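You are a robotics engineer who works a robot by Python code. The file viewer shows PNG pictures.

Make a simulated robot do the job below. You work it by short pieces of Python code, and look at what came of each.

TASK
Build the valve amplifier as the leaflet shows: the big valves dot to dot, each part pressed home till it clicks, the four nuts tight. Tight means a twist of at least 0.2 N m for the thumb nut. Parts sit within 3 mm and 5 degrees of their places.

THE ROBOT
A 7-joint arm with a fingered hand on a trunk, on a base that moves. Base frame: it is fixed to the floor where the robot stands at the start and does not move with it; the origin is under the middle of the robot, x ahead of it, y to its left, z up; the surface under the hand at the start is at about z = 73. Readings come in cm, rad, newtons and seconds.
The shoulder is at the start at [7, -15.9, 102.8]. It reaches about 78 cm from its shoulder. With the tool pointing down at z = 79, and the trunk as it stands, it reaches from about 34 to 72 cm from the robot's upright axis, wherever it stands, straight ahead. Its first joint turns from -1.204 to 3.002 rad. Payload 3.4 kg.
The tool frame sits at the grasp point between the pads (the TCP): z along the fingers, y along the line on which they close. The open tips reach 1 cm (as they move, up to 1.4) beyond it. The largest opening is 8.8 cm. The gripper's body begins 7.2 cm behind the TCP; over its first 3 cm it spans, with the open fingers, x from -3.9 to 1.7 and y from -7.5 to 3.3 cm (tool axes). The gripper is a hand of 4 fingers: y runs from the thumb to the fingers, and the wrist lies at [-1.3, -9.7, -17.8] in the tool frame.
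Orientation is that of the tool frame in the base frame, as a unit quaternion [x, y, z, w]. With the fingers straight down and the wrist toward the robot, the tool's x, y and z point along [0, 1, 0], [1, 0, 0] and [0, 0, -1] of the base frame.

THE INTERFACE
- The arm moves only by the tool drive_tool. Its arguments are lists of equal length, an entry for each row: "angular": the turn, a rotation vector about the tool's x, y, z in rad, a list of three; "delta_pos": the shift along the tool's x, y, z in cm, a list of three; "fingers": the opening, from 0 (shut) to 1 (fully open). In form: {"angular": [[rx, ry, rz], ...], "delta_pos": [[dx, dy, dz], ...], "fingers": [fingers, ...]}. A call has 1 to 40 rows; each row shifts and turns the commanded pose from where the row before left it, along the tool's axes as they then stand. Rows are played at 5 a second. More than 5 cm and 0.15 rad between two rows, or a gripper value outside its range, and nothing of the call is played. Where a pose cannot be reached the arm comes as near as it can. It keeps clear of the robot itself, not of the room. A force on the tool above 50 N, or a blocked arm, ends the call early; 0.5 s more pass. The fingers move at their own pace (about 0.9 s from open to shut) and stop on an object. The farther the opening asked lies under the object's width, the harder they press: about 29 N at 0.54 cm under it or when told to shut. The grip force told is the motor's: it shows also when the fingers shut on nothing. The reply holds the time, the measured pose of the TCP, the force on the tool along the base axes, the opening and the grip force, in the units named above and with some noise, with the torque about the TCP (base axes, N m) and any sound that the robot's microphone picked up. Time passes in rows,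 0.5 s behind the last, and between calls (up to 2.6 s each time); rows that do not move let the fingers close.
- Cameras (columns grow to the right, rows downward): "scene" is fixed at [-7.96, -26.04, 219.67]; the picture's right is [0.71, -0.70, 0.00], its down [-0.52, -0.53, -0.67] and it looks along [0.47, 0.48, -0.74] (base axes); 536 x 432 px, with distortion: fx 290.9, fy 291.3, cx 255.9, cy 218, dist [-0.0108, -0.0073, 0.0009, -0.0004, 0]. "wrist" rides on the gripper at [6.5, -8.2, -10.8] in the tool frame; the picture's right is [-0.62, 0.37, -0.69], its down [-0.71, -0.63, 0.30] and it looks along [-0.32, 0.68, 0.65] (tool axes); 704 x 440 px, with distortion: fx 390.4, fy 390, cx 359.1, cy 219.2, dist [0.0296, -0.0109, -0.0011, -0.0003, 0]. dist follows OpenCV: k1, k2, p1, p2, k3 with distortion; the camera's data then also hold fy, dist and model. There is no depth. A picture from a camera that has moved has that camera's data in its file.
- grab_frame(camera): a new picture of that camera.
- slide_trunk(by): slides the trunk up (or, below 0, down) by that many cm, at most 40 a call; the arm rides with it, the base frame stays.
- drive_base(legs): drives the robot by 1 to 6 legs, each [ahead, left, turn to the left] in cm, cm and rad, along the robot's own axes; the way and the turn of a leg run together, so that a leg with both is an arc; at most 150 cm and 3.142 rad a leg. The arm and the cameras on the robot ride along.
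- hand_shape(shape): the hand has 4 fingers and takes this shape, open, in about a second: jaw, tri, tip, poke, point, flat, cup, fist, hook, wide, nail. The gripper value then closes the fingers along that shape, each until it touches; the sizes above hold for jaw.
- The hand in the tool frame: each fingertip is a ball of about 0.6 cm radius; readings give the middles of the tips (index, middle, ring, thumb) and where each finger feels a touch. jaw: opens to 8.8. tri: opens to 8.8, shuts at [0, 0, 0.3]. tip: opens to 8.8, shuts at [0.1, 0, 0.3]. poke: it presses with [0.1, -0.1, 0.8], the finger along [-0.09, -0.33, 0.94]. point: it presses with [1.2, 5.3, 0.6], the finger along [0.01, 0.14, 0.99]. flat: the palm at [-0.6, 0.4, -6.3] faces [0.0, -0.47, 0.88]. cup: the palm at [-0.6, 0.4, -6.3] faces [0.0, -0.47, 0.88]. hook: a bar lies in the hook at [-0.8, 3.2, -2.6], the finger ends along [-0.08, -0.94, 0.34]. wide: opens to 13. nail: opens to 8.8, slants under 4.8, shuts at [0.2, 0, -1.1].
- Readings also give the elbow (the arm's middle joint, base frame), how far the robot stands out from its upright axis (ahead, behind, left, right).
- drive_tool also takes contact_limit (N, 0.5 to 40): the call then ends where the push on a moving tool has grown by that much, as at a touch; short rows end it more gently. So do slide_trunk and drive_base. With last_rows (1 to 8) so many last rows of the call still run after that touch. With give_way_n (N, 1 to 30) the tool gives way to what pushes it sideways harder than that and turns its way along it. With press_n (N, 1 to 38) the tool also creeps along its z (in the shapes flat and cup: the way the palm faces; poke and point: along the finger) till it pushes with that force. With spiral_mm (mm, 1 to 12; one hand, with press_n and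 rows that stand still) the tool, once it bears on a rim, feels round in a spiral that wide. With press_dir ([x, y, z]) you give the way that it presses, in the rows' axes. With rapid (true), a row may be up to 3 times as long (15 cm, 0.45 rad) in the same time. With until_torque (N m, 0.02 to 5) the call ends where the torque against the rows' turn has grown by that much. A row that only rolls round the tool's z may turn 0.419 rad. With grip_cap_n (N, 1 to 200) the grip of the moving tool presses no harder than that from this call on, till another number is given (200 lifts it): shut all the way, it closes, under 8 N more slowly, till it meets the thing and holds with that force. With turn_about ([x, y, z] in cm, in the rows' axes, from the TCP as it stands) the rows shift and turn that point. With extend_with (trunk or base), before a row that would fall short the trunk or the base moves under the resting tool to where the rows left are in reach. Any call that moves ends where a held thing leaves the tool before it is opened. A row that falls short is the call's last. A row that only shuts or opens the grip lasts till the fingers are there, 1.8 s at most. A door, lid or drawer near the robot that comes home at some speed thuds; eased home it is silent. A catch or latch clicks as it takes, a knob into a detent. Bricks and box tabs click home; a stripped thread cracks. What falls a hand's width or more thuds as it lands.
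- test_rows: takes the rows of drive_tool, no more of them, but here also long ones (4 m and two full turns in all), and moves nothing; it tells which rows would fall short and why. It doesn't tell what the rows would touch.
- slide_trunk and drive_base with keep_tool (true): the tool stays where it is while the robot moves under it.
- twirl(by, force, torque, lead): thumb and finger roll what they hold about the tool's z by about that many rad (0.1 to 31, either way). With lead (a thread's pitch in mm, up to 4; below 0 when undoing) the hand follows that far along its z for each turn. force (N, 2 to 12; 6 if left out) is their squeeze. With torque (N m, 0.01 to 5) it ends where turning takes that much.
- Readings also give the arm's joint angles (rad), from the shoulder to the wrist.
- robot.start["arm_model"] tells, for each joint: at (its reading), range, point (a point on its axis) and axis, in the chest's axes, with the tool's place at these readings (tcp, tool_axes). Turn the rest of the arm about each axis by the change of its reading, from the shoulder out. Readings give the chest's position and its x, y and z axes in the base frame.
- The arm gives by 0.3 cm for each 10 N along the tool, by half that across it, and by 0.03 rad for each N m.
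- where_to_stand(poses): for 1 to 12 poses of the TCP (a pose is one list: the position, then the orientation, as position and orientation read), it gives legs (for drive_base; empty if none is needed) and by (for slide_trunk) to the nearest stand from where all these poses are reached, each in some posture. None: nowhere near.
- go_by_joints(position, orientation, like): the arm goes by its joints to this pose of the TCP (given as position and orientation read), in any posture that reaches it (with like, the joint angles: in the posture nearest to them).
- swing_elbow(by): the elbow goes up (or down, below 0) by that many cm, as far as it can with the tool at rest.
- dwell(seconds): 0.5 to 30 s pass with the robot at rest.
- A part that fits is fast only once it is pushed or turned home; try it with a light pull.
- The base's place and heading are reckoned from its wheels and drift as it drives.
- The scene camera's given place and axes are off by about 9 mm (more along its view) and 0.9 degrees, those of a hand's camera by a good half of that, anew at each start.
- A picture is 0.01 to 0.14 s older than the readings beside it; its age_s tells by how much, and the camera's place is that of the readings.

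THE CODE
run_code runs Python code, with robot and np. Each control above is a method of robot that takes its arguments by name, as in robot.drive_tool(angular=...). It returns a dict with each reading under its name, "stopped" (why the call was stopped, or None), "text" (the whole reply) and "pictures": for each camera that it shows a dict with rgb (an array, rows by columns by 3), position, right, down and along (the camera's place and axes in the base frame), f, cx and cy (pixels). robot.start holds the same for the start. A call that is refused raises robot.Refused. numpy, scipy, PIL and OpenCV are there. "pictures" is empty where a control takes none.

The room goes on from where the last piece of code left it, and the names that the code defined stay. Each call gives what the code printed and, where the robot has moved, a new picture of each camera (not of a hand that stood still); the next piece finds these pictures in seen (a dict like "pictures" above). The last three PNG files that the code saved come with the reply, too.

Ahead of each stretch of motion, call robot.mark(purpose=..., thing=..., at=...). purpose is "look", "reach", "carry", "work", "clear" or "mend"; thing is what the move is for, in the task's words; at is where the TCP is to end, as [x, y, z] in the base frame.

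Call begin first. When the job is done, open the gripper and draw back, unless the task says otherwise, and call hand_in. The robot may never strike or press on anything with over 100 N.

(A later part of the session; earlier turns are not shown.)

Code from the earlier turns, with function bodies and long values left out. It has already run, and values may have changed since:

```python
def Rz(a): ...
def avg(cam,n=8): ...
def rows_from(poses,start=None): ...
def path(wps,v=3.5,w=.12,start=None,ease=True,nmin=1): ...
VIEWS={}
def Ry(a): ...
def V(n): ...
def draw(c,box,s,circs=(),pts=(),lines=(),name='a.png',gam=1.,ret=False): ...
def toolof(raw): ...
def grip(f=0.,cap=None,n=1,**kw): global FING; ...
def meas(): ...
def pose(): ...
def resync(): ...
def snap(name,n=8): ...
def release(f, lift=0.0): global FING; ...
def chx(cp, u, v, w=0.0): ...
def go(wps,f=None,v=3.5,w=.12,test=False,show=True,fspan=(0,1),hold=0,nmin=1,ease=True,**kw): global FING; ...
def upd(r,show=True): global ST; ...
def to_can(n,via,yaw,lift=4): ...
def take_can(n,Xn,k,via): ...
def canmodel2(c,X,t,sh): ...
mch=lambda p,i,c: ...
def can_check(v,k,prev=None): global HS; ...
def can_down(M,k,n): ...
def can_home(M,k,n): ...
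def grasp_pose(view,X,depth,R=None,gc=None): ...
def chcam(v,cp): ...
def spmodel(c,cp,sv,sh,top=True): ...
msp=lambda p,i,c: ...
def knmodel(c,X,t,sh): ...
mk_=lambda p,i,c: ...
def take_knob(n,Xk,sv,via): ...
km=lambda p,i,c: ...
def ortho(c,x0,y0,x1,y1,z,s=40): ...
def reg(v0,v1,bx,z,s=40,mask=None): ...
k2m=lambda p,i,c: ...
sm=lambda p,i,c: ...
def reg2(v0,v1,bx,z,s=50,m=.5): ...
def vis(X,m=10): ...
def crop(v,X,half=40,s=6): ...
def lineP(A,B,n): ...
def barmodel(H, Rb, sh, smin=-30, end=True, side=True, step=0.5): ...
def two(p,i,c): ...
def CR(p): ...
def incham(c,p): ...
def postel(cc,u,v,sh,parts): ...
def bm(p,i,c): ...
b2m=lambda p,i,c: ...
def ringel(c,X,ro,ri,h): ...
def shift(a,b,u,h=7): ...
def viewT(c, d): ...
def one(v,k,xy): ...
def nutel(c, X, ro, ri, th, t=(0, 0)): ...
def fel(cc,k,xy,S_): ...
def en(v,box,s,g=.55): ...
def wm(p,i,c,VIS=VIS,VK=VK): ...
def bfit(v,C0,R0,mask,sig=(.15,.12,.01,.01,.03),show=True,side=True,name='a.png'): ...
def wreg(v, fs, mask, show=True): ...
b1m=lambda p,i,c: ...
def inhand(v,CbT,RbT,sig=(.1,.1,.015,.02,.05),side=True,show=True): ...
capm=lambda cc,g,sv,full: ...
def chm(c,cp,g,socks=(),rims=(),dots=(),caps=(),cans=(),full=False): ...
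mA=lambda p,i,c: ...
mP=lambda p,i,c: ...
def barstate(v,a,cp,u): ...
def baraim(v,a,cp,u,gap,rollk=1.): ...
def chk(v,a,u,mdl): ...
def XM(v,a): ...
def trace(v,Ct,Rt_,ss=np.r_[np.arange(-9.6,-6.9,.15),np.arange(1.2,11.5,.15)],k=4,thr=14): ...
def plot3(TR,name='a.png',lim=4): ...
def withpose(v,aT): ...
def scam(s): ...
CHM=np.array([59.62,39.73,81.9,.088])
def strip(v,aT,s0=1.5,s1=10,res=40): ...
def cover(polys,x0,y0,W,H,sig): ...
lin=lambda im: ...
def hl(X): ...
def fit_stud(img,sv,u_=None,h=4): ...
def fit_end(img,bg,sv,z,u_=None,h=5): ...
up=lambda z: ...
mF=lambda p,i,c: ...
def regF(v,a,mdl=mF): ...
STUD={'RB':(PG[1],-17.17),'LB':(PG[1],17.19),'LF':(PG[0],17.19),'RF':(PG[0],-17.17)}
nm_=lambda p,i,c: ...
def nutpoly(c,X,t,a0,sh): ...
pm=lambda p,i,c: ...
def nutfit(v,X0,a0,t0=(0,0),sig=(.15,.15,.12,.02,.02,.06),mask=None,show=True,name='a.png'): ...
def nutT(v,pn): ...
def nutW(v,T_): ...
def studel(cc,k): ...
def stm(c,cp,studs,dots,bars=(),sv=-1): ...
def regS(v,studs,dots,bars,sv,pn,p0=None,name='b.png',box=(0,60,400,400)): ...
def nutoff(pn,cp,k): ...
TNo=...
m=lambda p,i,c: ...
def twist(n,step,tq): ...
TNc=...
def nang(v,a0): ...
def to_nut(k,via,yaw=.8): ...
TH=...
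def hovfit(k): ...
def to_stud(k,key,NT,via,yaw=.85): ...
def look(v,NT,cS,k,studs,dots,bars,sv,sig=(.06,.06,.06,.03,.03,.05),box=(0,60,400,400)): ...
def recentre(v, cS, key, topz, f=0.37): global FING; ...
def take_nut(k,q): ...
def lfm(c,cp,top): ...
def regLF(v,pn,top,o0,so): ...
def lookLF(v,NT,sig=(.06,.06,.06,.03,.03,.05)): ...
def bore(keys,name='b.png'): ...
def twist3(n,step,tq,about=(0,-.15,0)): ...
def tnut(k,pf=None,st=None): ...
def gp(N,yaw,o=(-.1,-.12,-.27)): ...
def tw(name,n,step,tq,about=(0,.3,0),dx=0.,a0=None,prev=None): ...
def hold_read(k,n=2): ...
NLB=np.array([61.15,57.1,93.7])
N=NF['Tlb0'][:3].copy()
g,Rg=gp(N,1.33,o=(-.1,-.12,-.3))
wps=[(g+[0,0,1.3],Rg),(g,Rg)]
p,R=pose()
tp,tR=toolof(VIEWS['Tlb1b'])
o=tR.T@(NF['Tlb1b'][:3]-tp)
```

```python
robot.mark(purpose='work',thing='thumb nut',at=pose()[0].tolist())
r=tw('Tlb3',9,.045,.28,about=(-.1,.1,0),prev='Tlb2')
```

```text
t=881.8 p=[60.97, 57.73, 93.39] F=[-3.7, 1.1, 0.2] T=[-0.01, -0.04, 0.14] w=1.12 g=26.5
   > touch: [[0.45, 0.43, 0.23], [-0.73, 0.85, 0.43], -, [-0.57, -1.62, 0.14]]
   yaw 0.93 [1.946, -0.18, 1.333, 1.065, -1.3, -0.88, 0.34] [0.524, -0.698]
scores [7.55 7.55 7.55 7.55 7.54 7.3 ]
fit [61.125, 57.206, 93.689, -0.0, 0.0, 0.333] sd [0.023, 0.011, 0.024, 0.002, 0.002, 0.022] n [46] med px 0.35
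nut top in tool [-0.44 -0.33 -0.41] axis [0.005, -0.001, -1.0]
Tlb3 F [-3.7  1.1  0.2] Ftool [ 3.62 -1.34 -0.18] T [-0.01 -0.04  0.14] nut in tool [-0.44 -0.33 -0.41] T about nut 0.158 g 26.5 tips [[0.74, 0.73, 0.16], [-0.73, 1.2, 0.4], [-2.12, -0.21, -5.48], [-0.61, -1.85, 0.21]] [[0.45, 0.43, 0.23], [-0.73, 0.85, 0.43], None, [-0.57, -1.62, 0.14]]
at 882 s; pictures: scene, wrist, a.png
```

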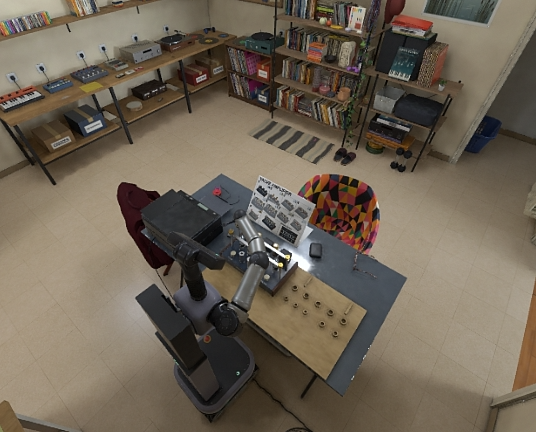

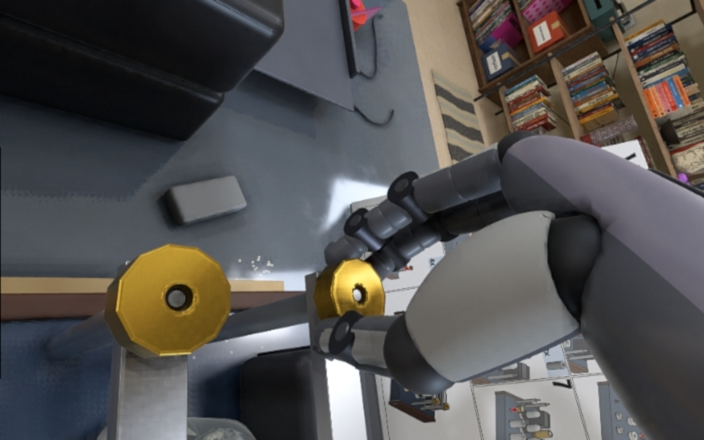

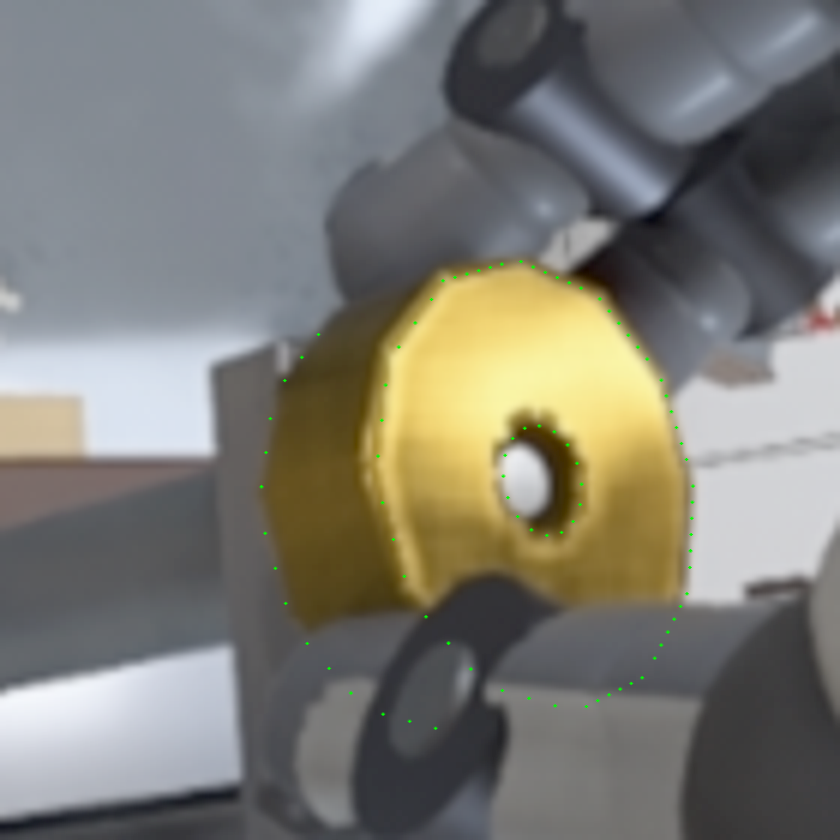

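```python
r=tw('Tlb4',5,.04,.16,about=(-.3,-.2,0),prev='Tlb3')
```

```text
t=883.7 p=[61.09, 57.54, 93.3] F=[-2.7, 1.7, -0.7] T=[0.05, -0.02, 0.29] w=1.21 g=26.2
   > touch: [[0.62, 0.46, 0.23], [-0.77, 0.88, 0.39], -, [0.11, -1.57, 0.14]]
   yaw 0.73 [2.025, -0.218, 1.246, 1.093, -1.342, -0.878, 0.625] [0.349, -0.873]
scores [7.47 7.47 7.39 7.38 7.38 7.36]
fit [61.15, 57.147, 93.693, -0.001, 0.0, 0.555] sd [0.024, 0.007, 0.023, 0.002, 0.002, 0.022] n [46] med px 0.28
nut top in tool [-0.4  -0.26 -0.39] axis [0.001, -0.004, -1.0]
Tlb4 F [-2.7  1.7 -0.7] Ftool [ 3.07 -0.88  0.71] T [ 0.05 -0.02  0.29] nut in tool [-0.4  -0.26 -0.39] T about nut 0.301 g 26.2 tips [[0.75, 0.7, 0.28], [-0.73, 1.2, 0.4], [-2.12, -0.21, -5.48], [0.15, -1.98, 0.2]] [[0.62, 0.46, 0.23], [-0.77, 0.88, 0.39], None, [0.11, -1.57, 0.14]]
at 884 s; pictures: scene, wrist, a.png
```

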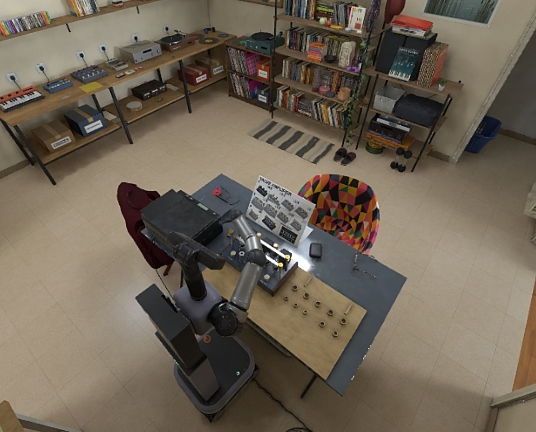

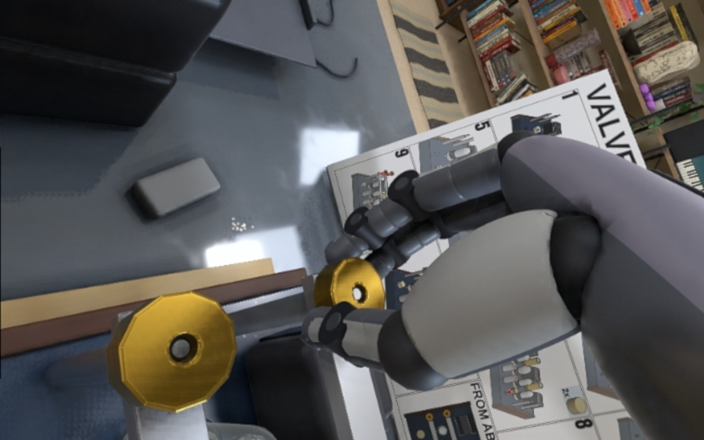

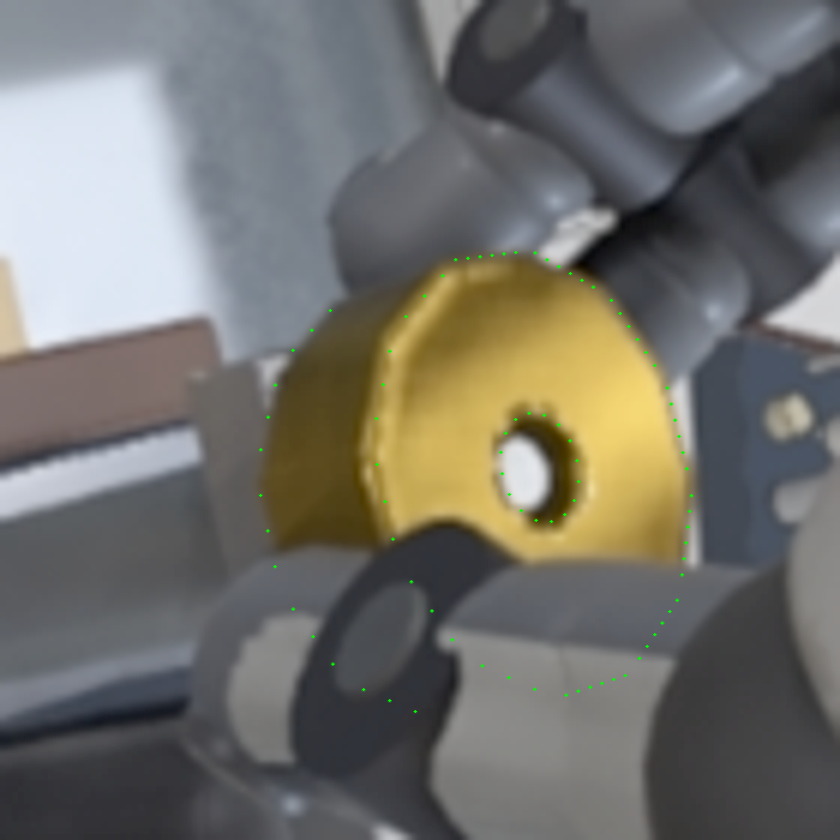

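```python
robot.mark(purpose='clear',thing='thumb nut',at=[61.1,57.4,96.5])
r=release(.5)
p,R=pose()
NRF=np.array([57.94,22.28,93.72])
for y0 in [1.5,2.0,2.5]:
    g,Rg=gp(NRF,y0,o=(-.1,-.12,-.12))
    wps=[(p+[0,0,3.],R),(np.r_[p[:2]*.7+g[:2]*.3,98.],Ry(.73*.7+y0*.3)),(np.r_[p[:2]*.2+g[:2]*.8,98.],Ry(.73*.2+y0*.8)),(g+[0,0,2.5],Rg),(g,Rg)]
    print(y0,go(wps,v=4,w=.14,test=True))
    for y1 in [0.,-.5]:
        w2=wps+[gp(NRF,y,o=(-.1,-.12,-.12)) for y in np.linspace(y0,y1,5)[1:]]
        out=path(w2,4,.3,ease=False);A,D=rows_from(out)
        print('  ',y1,len(A),robot.test_rows(angular=A,delta_pos=D,fingers=[.4]*len(A))['text'][:400])
```

```text
t=885.2 p=[61.21, 57.5, 93.4] F=[0.1, 0.1, -0.2] T=[-0.02, -0.02, 0.02] w=4.43 g=0.1
   > mean force: [-0.78, 0.38, -0.12]
1.5 True
   0.0 31 every row is in reach
fingertips at the last pose, as now bent (base frame): [[61.0, 23.0, 93.3], [61.0, 21.6, 93.3], [57.5, 20.2, 98.3], [55.3, 22.3, 93.4]]
   -0.5 35 every row is in reach
fingertips at the last pose, as now bent (base frame): [[61.0, 21.5, 93.3], [60.3, 20.2, 93.3], [56.6, 20.6, 98.3], [55.6, 23.6, 93.4]]
2.0 True
   0.0 35 every row is in reach
fingertips at the last pose, as now bent (base frame): [[61.0, 23.0, 93.3], [61.0, 21.6, 93.3], [57.5, 20.2, 98.3], [55.3, 22.3, 93.4]]
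   -0.5 38 every row is in reach
fingertips at the last pose, as now bent (base frame): [[61.0, 21.5, 93.3], [60.3, 20.3, 93.3], [56.7, 20.7, 98.3], [55.7, 23.6, 93.4]]
2.5 True
   0.0 38 every row is in reach
fingertips at the last pose, as now bent (base frame): [[61.0, 23.0, 93.3], [61.0, 21.6, 93.3], [57.6, 20.2, 98.3], [55.3, 22.3, 93.4]]
Traceback (most recent call last):
  File "code252", line 12, in <module>
    print('  ',y1,len(A),robot.test_rows(angular=A,delta_pos=D,fingers=[.4]*len(A))['text'][:400])
                         ~~~~~~~~~~~~~~~^^^^^^^^^^^^^^^^^^^^^^^^^^^^^^^^^^^^^^^^^^^
Refused: angular must be a list of 1 to 40 entries
at 885 s; pictures: scene, wrist
```

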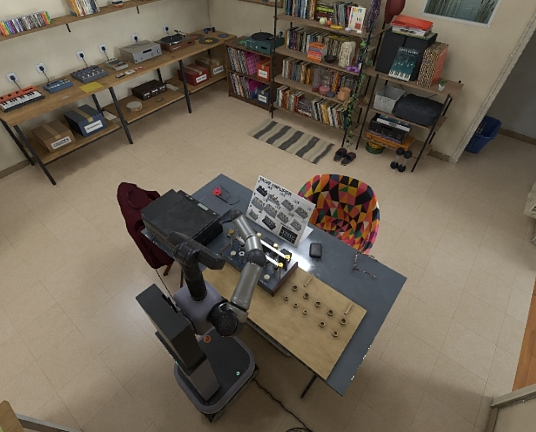

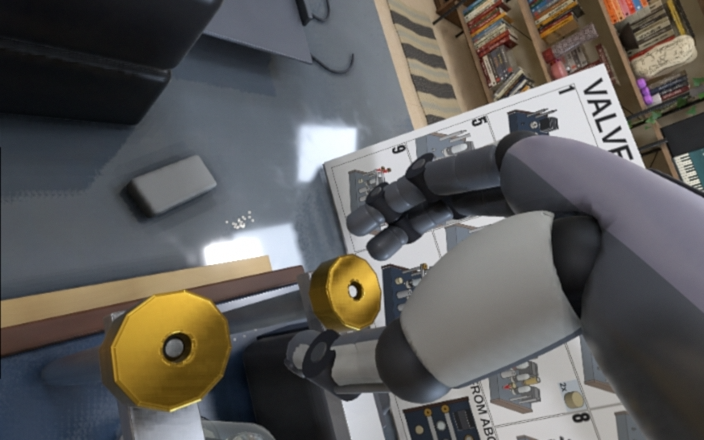

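```python
snap('Tlb5')
NF['Tlb5']=nutfit('Tlb5',NF['Tlb4'][:3],.555,sig=(.2,.2,.04,.003,.003,.15),mask=TH,show=False)
for k in ['Tlb0','Tlb3','Tlb5']:
    pf=nutfit(k,[54.95,56.6,93.68],.58,sig=(.3,.3,.06,.003,.003,.15),mask=TH,show=False)
p,R=pose();y0=2.0
g,Rg=gp(NRF,y0,o=(-.1,-.12,-.12))
wps=[(p+[0,0,3.],R),(np.r_[p[:2]*.7+g[:2]*.3,98.],Ry(.73*.7+y0*.3)),(np.r_[p[:2]*.2+g[:2]*.8,98.],Ry(.73*.2+y0*.8)),(g+[0,0,2.3],Rg)]
assert go(wps,f=.45,v=4,w=.14,test=True)
robot.mark(purpose='reach',thing='thumb nut',at=g.tolist())
r=go(wps,f=.45,v=4,w=.14)
snap('Trf0')
NF['Trf0']=nutfit('Trf0',NRF,.954,sig=(.4,.4,.06,.003,.003,.1),mask=TH)
```

```text
scores [7.46 7.46 7.46 7.45 7.45 7.45]
fit [61.177, 57.1, 93.726, -0.002, -0.0, 0.632] sd [0.019, 0.005, 0.018, 0.002, 0.002, 0.019] n [72] med px 0.27
nut top in tool [-0.24 -0.26 -0.34] axis [-0.001, -0.004, -1.0]
scores [6.82 6.8  6.77 6.75 6.56 6.47]
fit [54.888, 56.451, 93.86, -0.002, -0.002, 0.556] sd [0.004, 0.008, 0.018, 0.002, 0.002, 0.012] n [86] med px 0.22
nut top in tool [ 5.01 -2.77  2.1 ] axis [0.009, 0.009, -1.0]
scores [6.6  6.59 6.57 6.55 6.55 6.55]
fit [54.904, 56.684, 93.755, -0.002, -0.001, 0.549] sd [0.005, 0.003, 0.012, 0.002, 0.002, 0.01] n [86] med px 0.17
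nut top in tool [ 4.23 -4.48 -0.45] axis [0.006, -0.003, -1.0]
scores [6.32 6.31 6.31 6.3  6.12 6.07]
fit [54.91, 56.541, 93.806, -0.002, 0.0, 0.574] sd [0.005, 0.003, 0.013, 0.002, 0.002, 0.011] n [82] med px 0.5
nut top in tool [ 3.48 -5.34 -0.41] axis [-0.001, -0.004, -1.0]
t=888.9 p=[57.93, 22.34, 95.96] F=[0.6, 0.8, -0.2] T=[0.01, 0.02, -0.01] w=3.95 g=0.0
   err [ 0.13 -0.01  0.06] [ 0.14 -0.09  0.12] q [1.752, 0.763, 1.656, 1.447, -0.848, -1.585, -1.216]
scores [6.5  6.5  6.5  6.49 6.44 6.43]
fit [57.846, 22.408, 93.796, -0.001, -0.002, 0.939] sd [0.005, 0.021, 0.025, 0.002, 0.002, 0.019] n [75] med px 0.23
nut top in tool [-0.04 -0.03  2.07] axis [0.0, 0.001, -1.0]
at 889 s; pictures: scene, wrist, a.png
```

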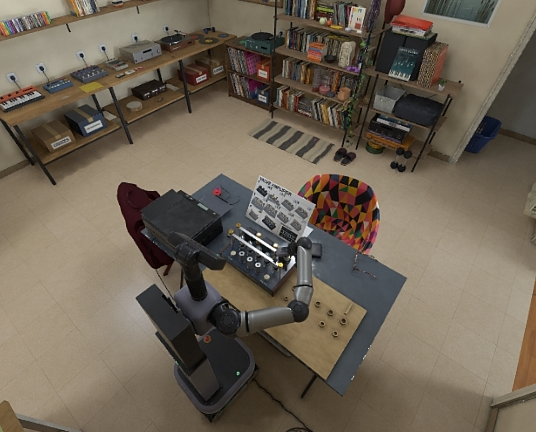

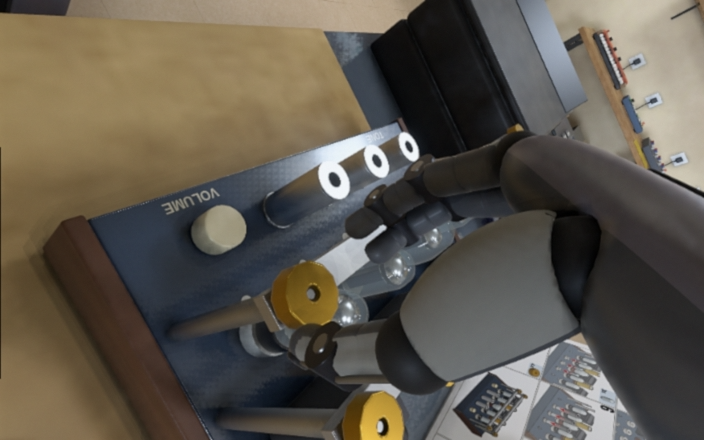

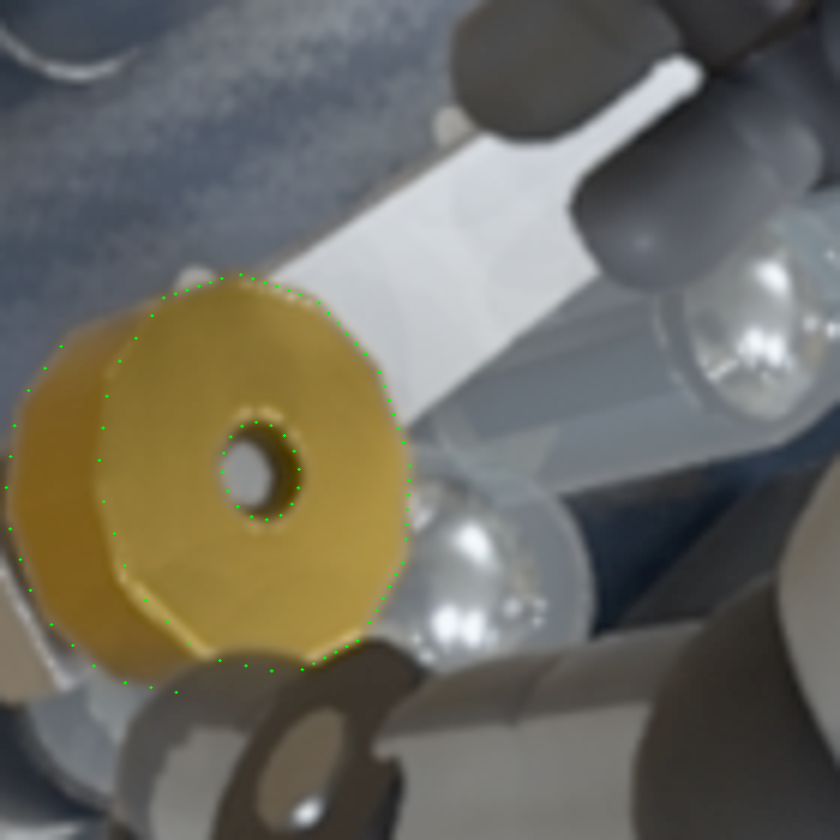

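```python
p,R=pose()
wps=[(p+R@[.04,.08,1.0],R),(p+R@[.04,.08,2.17],R)]
r=go(wps,f=.39,v=.5,fspan=(.5,1))
snap('Trf1')
NF['Trf1']=nutfit('Trf1',NF['Trf0'][:3],.94,sig=(.2,.2,.04,.003,.003,.1),mask=TNo)
tp,tR=toolof(VIEWS['Trf1']);o=tR.T@(NF['Trf1'][:3]-tp)
if abs(o[0]+.08)<.17 and abs(o[1]+.12)<.22 and -.27<o[2]<.03 and not r.get('touch'):
    r=grip(0.,cap=14)
    snap('Trf2')
    NF['Trf2']=nutfit('Trf2',NF['Trf1'][:3],.94,sig=(.15,.15,.04,.003,.003,.1),mask=TNc);tnut('Trf2')
```

```text
t=890.4 p=[57.81, 22.34, 93.8] F=[0.4, 0.5, -0.3] T=[-0.02, 0.06, 0.04] w=3.46 g=0.0
   err [ 0.08 -0.06  0.07] [ 0.14 -0.09  0.12] q [1.723, 0.782, 1.634, 1.478, -0.862, -1.545, -1.237]
scores [6.47 6.44 6.44 6.44 6.44 6.43]
fit [57.929, 22.395, 93.816, -0.001, -0.001, 0.981] sd [0.005, 0.019, 0.019, 0.002, 0.002, 0.02] n [68] med px 0.26
nut top in tool [-0.11 -0.07 -0.01] axis [-0.0, 0.001, -1.0]
t=892.1 p=[57.84, 22.35, 93.77] F=[0.7, 1.2, 0.0] T=[0.0, -0.04, -0.02] w=1.89 g=14.5
   > mean force: [0.02, 0.26, 0.04]
   > touch: [[0.6, 1.07, 0.23], [-0.53, 1.15, 0.32], -, [0.08, -1.31, 0.23]]
   tips [[0.76, 1.38, 0.31], [-0.71, 1.56, 0.26], [-2.09, -0.57, -5.08], [0.03, -1.71, 0.12]]
scores [5.93 5.93 5.93 5.86 5.86 5.84]
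fit [57.935, 22.402, 93.816, -0.0, -0.0, 0.961] sd [0.005, 0.021, 0.021, 0.002, 0.002, 0.023] n [60] med px 0.29
nut top in tool [-0.08 -0.06 -0.04] axis [-0.001, 0.002, -1.0]
Trf2 F [0.02 0.26 0.04] Ftool [-0.13  0.23 -0.04] T [ 0.   -0.04 -0.02] nut in tool [-0.08 -0.06 -0.04] T about nut -0.020 g 14.5 tips [[0.76, 1.38, 0.31], [-0.71, 1.56, 0.26], [-2.09, -0.57, -5.08], [0.03, -1.71, 0.12]] [[0.6, 1.07, 0.23], [-0.53, 1.15, 0.32], None, [0.08, -1.31, 0.23]]
at 892 s; pictures: scene, wrist, a.png
```

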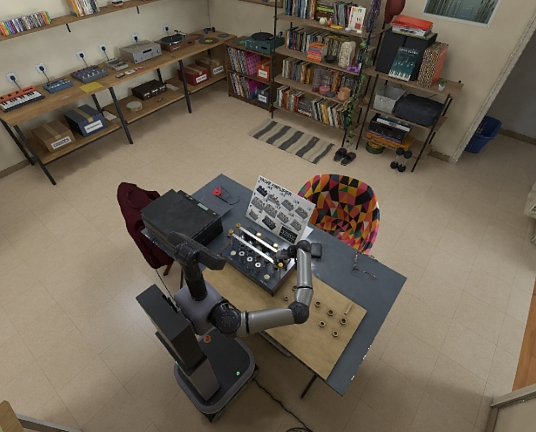

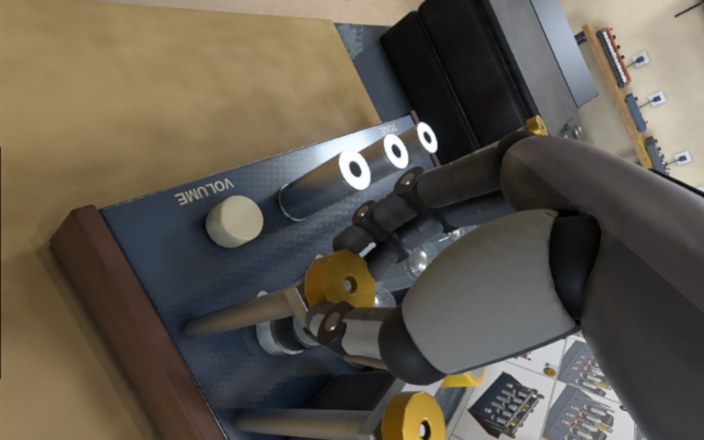

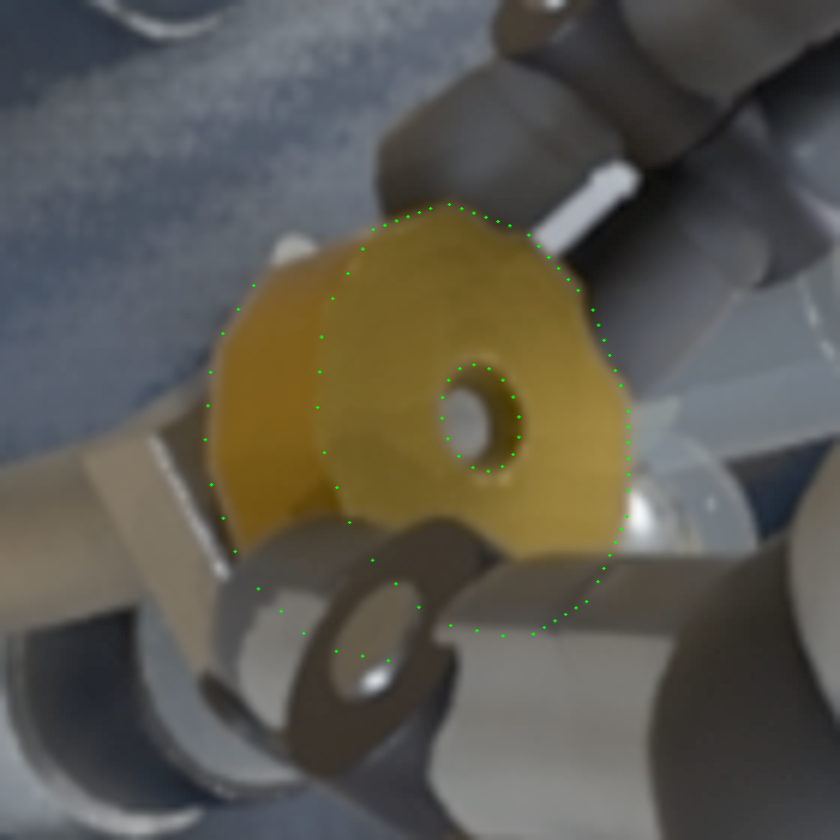

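```python
robot.mark(purpose='work',thing='thumb nut',at=pose()[0].tolist())
n=22;A=[[0,0,.08]]*n;D=[[0,0,.1/n]]*n
print(robot.test_rows(angular=A,delta_pos=D,fingers=[0]*n)['text'][:200])
r=robot.drive_tool(angular=A,delta_pos=D,fingers=[0]*n,until_torque=.1,turn_about=[-.05,-.07,0]);upd(r);resync()
R=meas()[1];yaw=np.arctan2(R[1,1],R[0,1]);print(yaw,r['joint angles'],r.get("joints allow a turn about the tool's z of"))
snap('Trf3');NF['Trf3']=nutfit('Trf3',NF['Trf2'][:3],.96+yaw-2.0,sig=(.15,.15,.04,.003,.003,.2),mask=TNc);tnut('Trf3')
```

```text
every row is in reach
fingertips at the last pose, as now bent (base frame): [[59.0, 23.3, 93.4], [59.4, 22.0, 93.4], [57.7, 20.1, 98.8], [56.2, 21.9, 93.5]]
t=895.0 p=[57.9, 22.33, 93.72] F=[-0.5, -0.5, -0.4] T=[0.0, 0.03, 0.11] w=1.78 g=13.3
   > touch: [[0.69, 1.07, 0.3], [-0.61, 1.13, 0.27], -, [0.08, -1.43, 0.21]]
   > stopped in row 8: the torque grew by the amount asked; the commanded pose is now the measured one
1.4226338247766908 [1.796, 0.963, 1.566, 1.754, -1.031, -1.192, -0.658] [4.363, -2.269]
scores [6.66 6.64 6.6  6.6  6.59 6.58]
fit [58.183, 22.349, 93.799, -0.0, 0.001, 0.482] sd [0.015, 0.017, 0.021, 0.002, 0.002, 0.024] n [58] med px 0.4
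nut top in tool [-0.11  0.02  0.08] axis [-0.002, 0.006, -1.0]
Trf3 F [-0.5 -0.5 -0.4] Ftool [ 0.42 -0.57  0.4 ] T [0.   0.03 0.11] nut in tool [-0.11  0.02  0.08] T about nut 0.111 g 13.3 tips [[0.76, 1.38, 0.31], [-0.65, 1.4, 0.34], [-2.08, -0.41, -5.58], [0.03, -1.71, 0.12]] [[0.69, 1.07, 0.3], [-0.61, 1.13, 0.27], None, [0.08, -1.43, 0.21]]
at 895 s; pictures: scene, wrist, a.png
```

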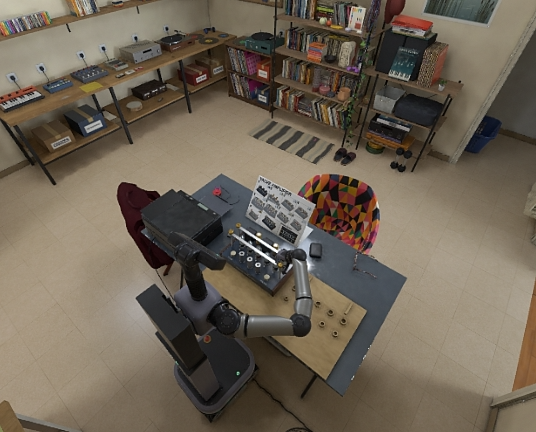

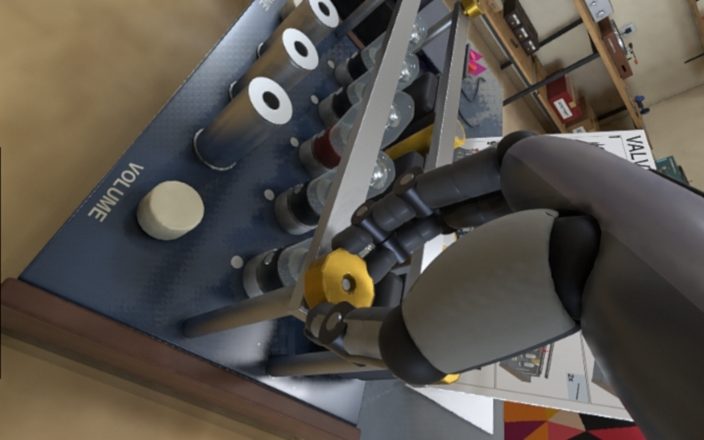

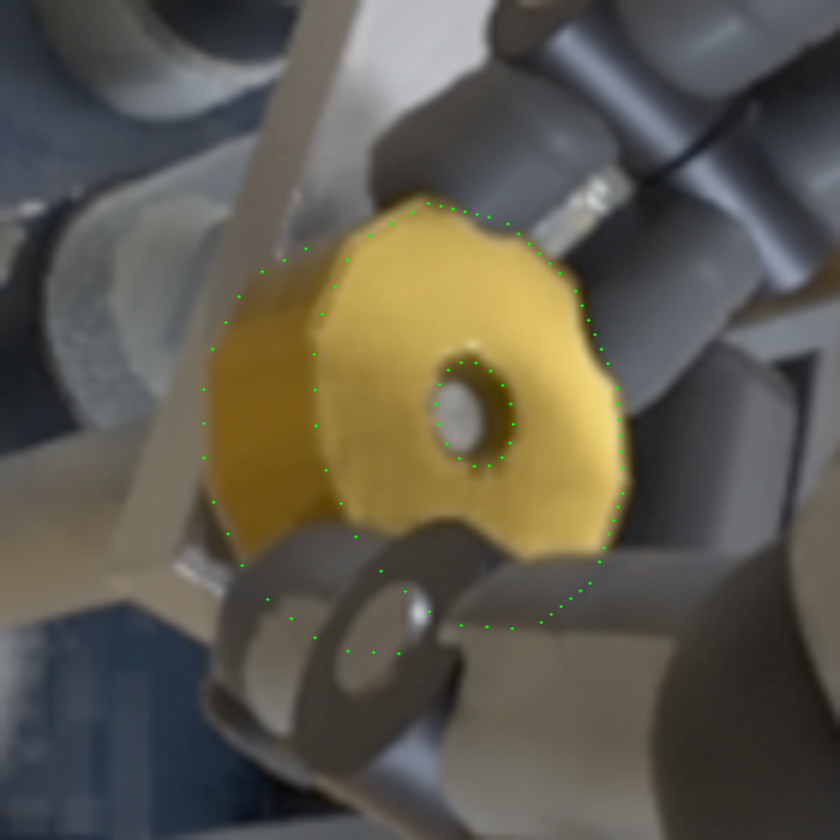

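```python
n=9;A=[[0,0,0]]*2+[[0,0,.045]]*n;D=[[0,0,.06]]*2+[[0,0,0]]*n
r=robot.drive_tool(angular=A,delta_pos=D,fingers=[0]*(n+2),until_torque=.19,turn_about=[-.1,0,0],grip_cap_n=25);upd(r);resync()
R=meas()[1];yaw=np.arctan2(R[1,1],R[0,1]);print(yaw,r['joint angles'])
snap('Trf4');NF['Trf4']=nutfit('Trf4',NF['Trf3'][:3],.35,sig=(.15,.15,.04,.003,.003,.2),mask=TNc);tnut('Trf4')
```

```text
t=897.7 p=[57.89, 22.34, 93.68] F=[1.3, -3.9, 2.6] T=[-0.02, 0.0, 0.19] w=1.36 g=25.2
   > touch: [[0.66, 1.0, 0.33], [-0.95, 1.05, 0.24], -, [-0.24, -1.38, 0.17]]
1.0216480889416542 [1.902, 1.037, 1.461, 1.934, -1.272, -1.026, -0.136]
scores [6.64 6.64 6.64 6.64 6.55 6.55]
fit [58.139, 22.306, 93.765, 0.001, 0.0, 0.284] sd [0.02, 0.012, 0.022, 0.002, 0.002, 0.024] n [59] med px 0.42
nut top in tool [-0.18  0.06  0.06] axis [-0.005, 0.012, -1.0]
Trf4 F [ 1.3 -3.9  2.6] Ftool [-3.15 -2.62 -2.62] T [-0.02  0.    0.19] nut in tool [-0.18  0.06  0.06] T about nut 0.197 g 25.2 tips [[0.64, 1.26, 0.31], [-0.9, 1.26, 0.32], [-2.08, -0.41, -5.58], [-0.33, -1.74, 0.16]] [[0.66, 1.0, 0.33], [-0.95, 1.05, 0.24], None, [-0.24, -1.38, 0.17]]
at 898 s; pictures: scene, wrist, a.png
```

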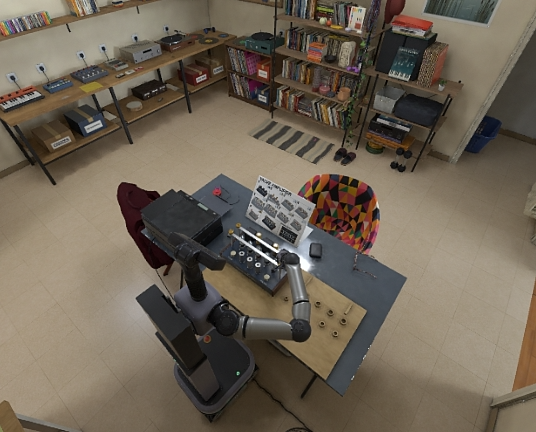

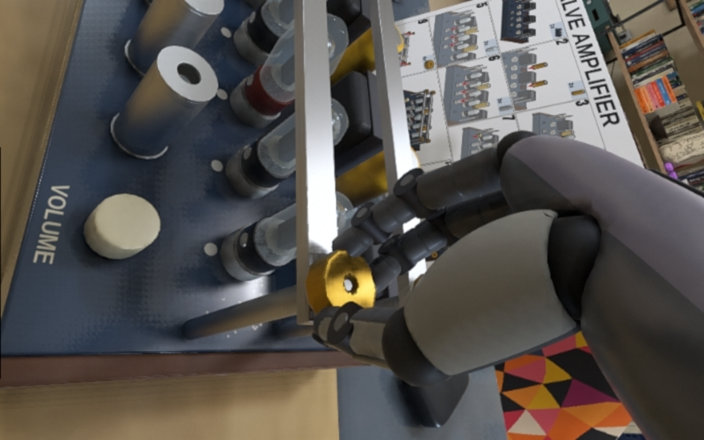

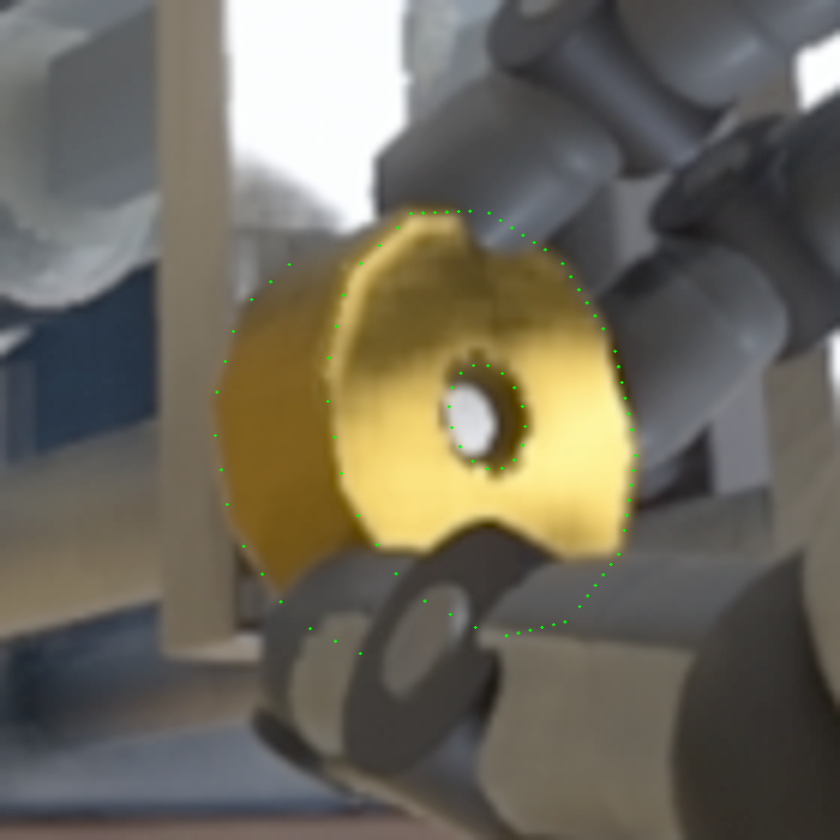

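```python
n=6;A=[[0,0,.04]]*n;D=[[.08/n,0,.06/n]]*n
r=robot.drive_tool(angular=A,delta_pos=D,fingers=[0]*n,until_torque=.13,turn_about=[-.15,.1,0]);upd(r);resync()
R=meas()[1];yaw=np.arctan2(R[1,1],R[0,1]);print(yaw,r['joint angles'])
snap('Trf5');NF['Trf5']=nutfit('Trf5',NF['Trf4'][:3],.15,sig=(.15,.15,.04,.003,.003,.2),mask=TNc);tnut('Trf5')
```

```text
t=899.6 p=[57.97, 22.57, 93.79] F=[2.1, -5.0, 3.3] T=[-0.02, -0.04, 0.29] w=1.36 g=24.7
   > touch: [[0.61, 1.02, 0.28], [-0.78, 0.98, 0.31], -, [-0.19, -1.38, 0.23]]
0.7786117716210239 [1.946, 1.045, 1.429, 2.021, -1.466, -1.021, 0.234]
scores [5.46 5.45 5.37 5.36 5.36 5.34]
fit [58.026, 22.347, 93.715, 0.0, 0.001, 0.103] sd [0.022, 0.007, 0.022, 0.002, 0.002, 0.024] n [58] med px 0.37
nut top in tool [-0.11  0.   -0.04] axis [-0.001, 0.007, -1.0]
Trf5 F [ 2.1 -5.   3.3] Ftool [-5.03 -2.01 -3.31] T [-0.02 -0.04  0.29] nut in tool [-0.11  0.   -0.04] T about nut 0.292 g 24.7 tips [[0.67, 1.3, 0.29], [-0.89, 1.27, 0.28], [-2.08, -0.41, -5.58], [-0.33, -1.74, 0.16]] [[0.61, 1.02, 0.28], [-0.78, 0.98, 0.31], None, [-0.19, -1.38, 0.23]]
at 900 s; pictures: scene, wrist, a.png
```

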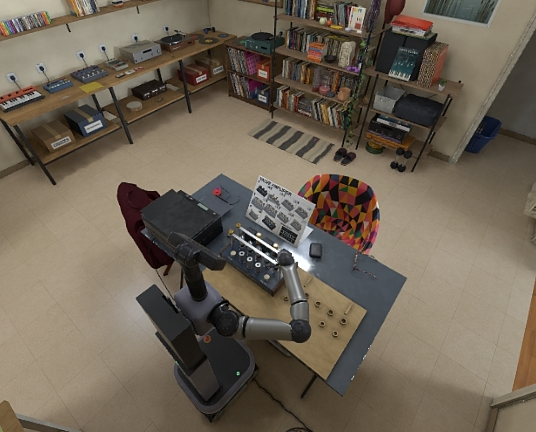

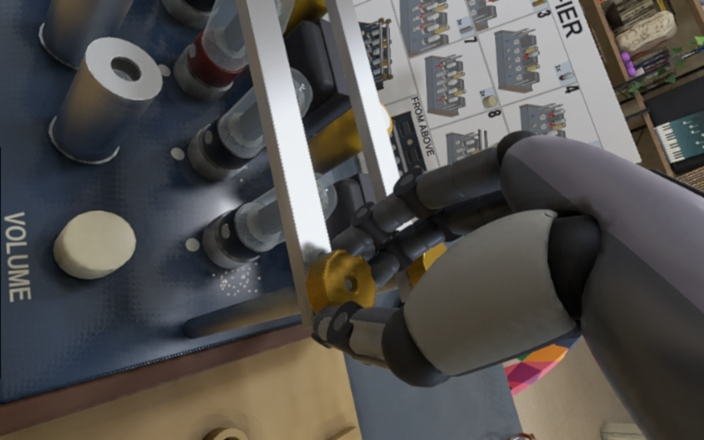

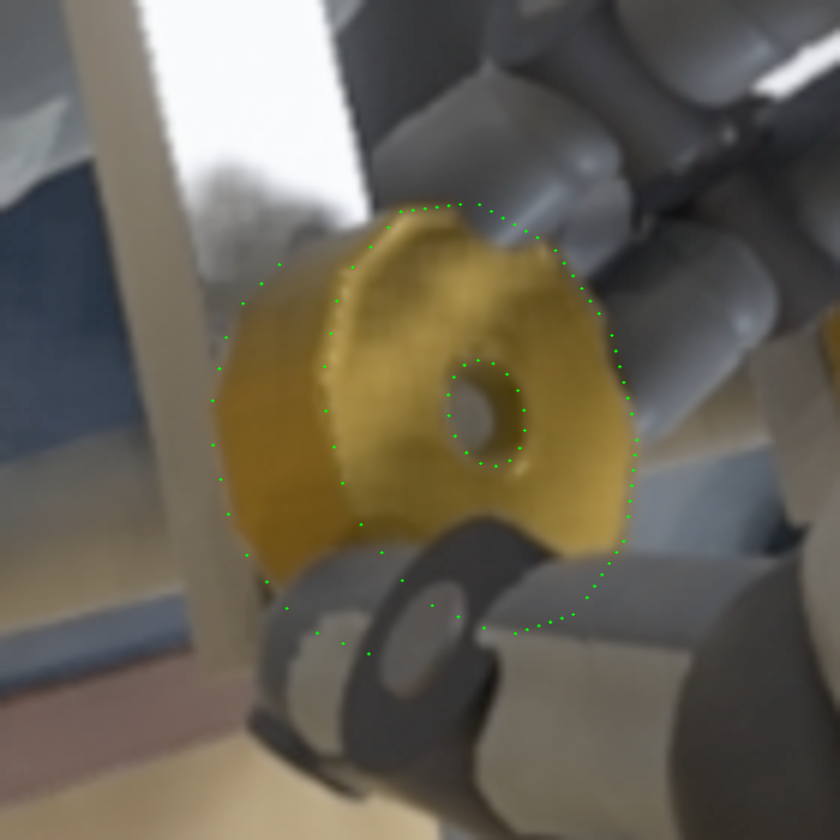

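```python
pts=np.array([chx(CHM,u,v,w) for u in (-12,10) for v in (-19,19) for w in (0,)]+[chx(CHM,*STUD[k],12) for k in STUD])
print(pts.round(1))
cp_=np.array([6.5,-8.2,-10.8]);cr=np.array([-.62,.37,-.69]);cd=np.array([-.71,-.63,.30]);ca=np.array([-.32,.68,.65])
res=[]
for yaw in np.arange(.4,1.9,.1):
  R=Ry(yaw)
  for x in range(42,66,2):
    for y in range(6,36,2):
      for z in (104,108,112):
        p=np.array([x,y,z],float);Q=(pts-p)@R-cp_;zz=Q@ca
        if zz.min()<3: continue
        u=359+390*(Q@cr)/zz;v=219+390*(Q@cd)/zz
        m=np.minimum.reduce([u,v,440-v,np.maximum(330-u,np.minimum(140-v,704-u))]).min()
        w=p+R@[-1.3,-9.7,-17.8];d=np.linalg.norm(w-[17.5,15,102.5])
        if d>30: res.append((m,x,y,z,round(yaw,1),round(d)))
res.sort(reverse=True)
for z in (104,108,112): print([tuple(np.round(r_,1).tolist()) for r_ in res if r_[3]==z][:6])
```

```text
[[49.3 19.7 81.9]
 [46.  57.6 81.9]
 [71.3 21.7 81.9]
 [67.9 59.5 81.9]
 [64.1 22.9 93.9]
 [61.1 57.1 93.9]
 [54.9 56.6 93.9]
 [57.9 22.3 93.9]]
[(9.0, 60.0, 18.0, 104.0, 1.5, 48.0), (7.8, 62.0, 14.0, 104.0, 1.6, 51.0), (5.5, 58.0, 20.0, 104.0, 1.4, 45.0), (4.0, 60.0, 16.0, 104.0, 1.5, 48.0), (3.7, 62.0, 16.0, 104.0, 1.6, 51.0), (3.6, 60.0, 20.0, 104.0, 1.5, 47.0)]
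[(17.5, 56.0, 20.0, 108.0, 1.3, 44.0), (13.7, 64.0, 12.0, 108.0, 1.6, 55.0), (13.5, 58.0, 16.0, 108.0, 1.4, 47.0), (13.5, 60.0, 12.0, 108.0, 1.5, 51.0), (12.6, 60.0, 14.0, 108.0, 1.5, 50.0), (12.4, 58.0, 18.0, 108.0, 1.4, 47.0)]
[(30.1, 54.0, 24.0, 112.0, 1.1, 43.0), (21.9, 56.0, 16.0, 112.0, 1.3, 47.0), (20.8, 52.0, 24.0, 112.0, 1.1, 42.0), (20.0, 60.0, 8.0, 112.0, 1.5, 54.0), (19.7, 58.0, 12.0, 112.0, 1.4, 50.0), (19.0, 54.0, 18.0, 112.0, 1.2, 44.0)]
at 900 s; pictures: none, as the robot has not moved
```

```python
end=np.array([52.,19.,112.])
robot.mark(purpose='clear',thing='thumb nut',at=end.tolist())
r=release(.5)
p,R=pose()
wps=[(p+[0,0,3.5],R),(end,Ry(1.15))]
assert go(wps,f=1.,v=3,test=True)
r=go(wps,f=1.,v=3,fspan=(.4,1))
c=snap('End',12)
draw(V('End'),(0,0,704,440),2,name='a.png',gam=.85)
s=avg('scene',12);draw(s,(130,160,420,400),4,name='b.png',gam=.85)
```

```text
t=902.0 p=[58.0, 22.59, 93.81] F=[0.3, -0.5, 0.6] T=[0.03, 0.01, 0.01] w=4.34 g=0.1
   > mean force: [0.24, -1.01, 0.26]
t=904.3 p=[51.61, 19.21, 111.66] F=[0.1, -0.1, -0.7] T=[0.03, 0.01, -0.05] w=8.25 g=0.2
   err [-0.39  0.21 -0.34] [-0.02 -0.11 -0.85] q [2.204, 1.016, 1.672, 1.74, -0.93, -1.491, -0.211]
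at 904 s; pictures: scene, wrist, a.png, b.png
```

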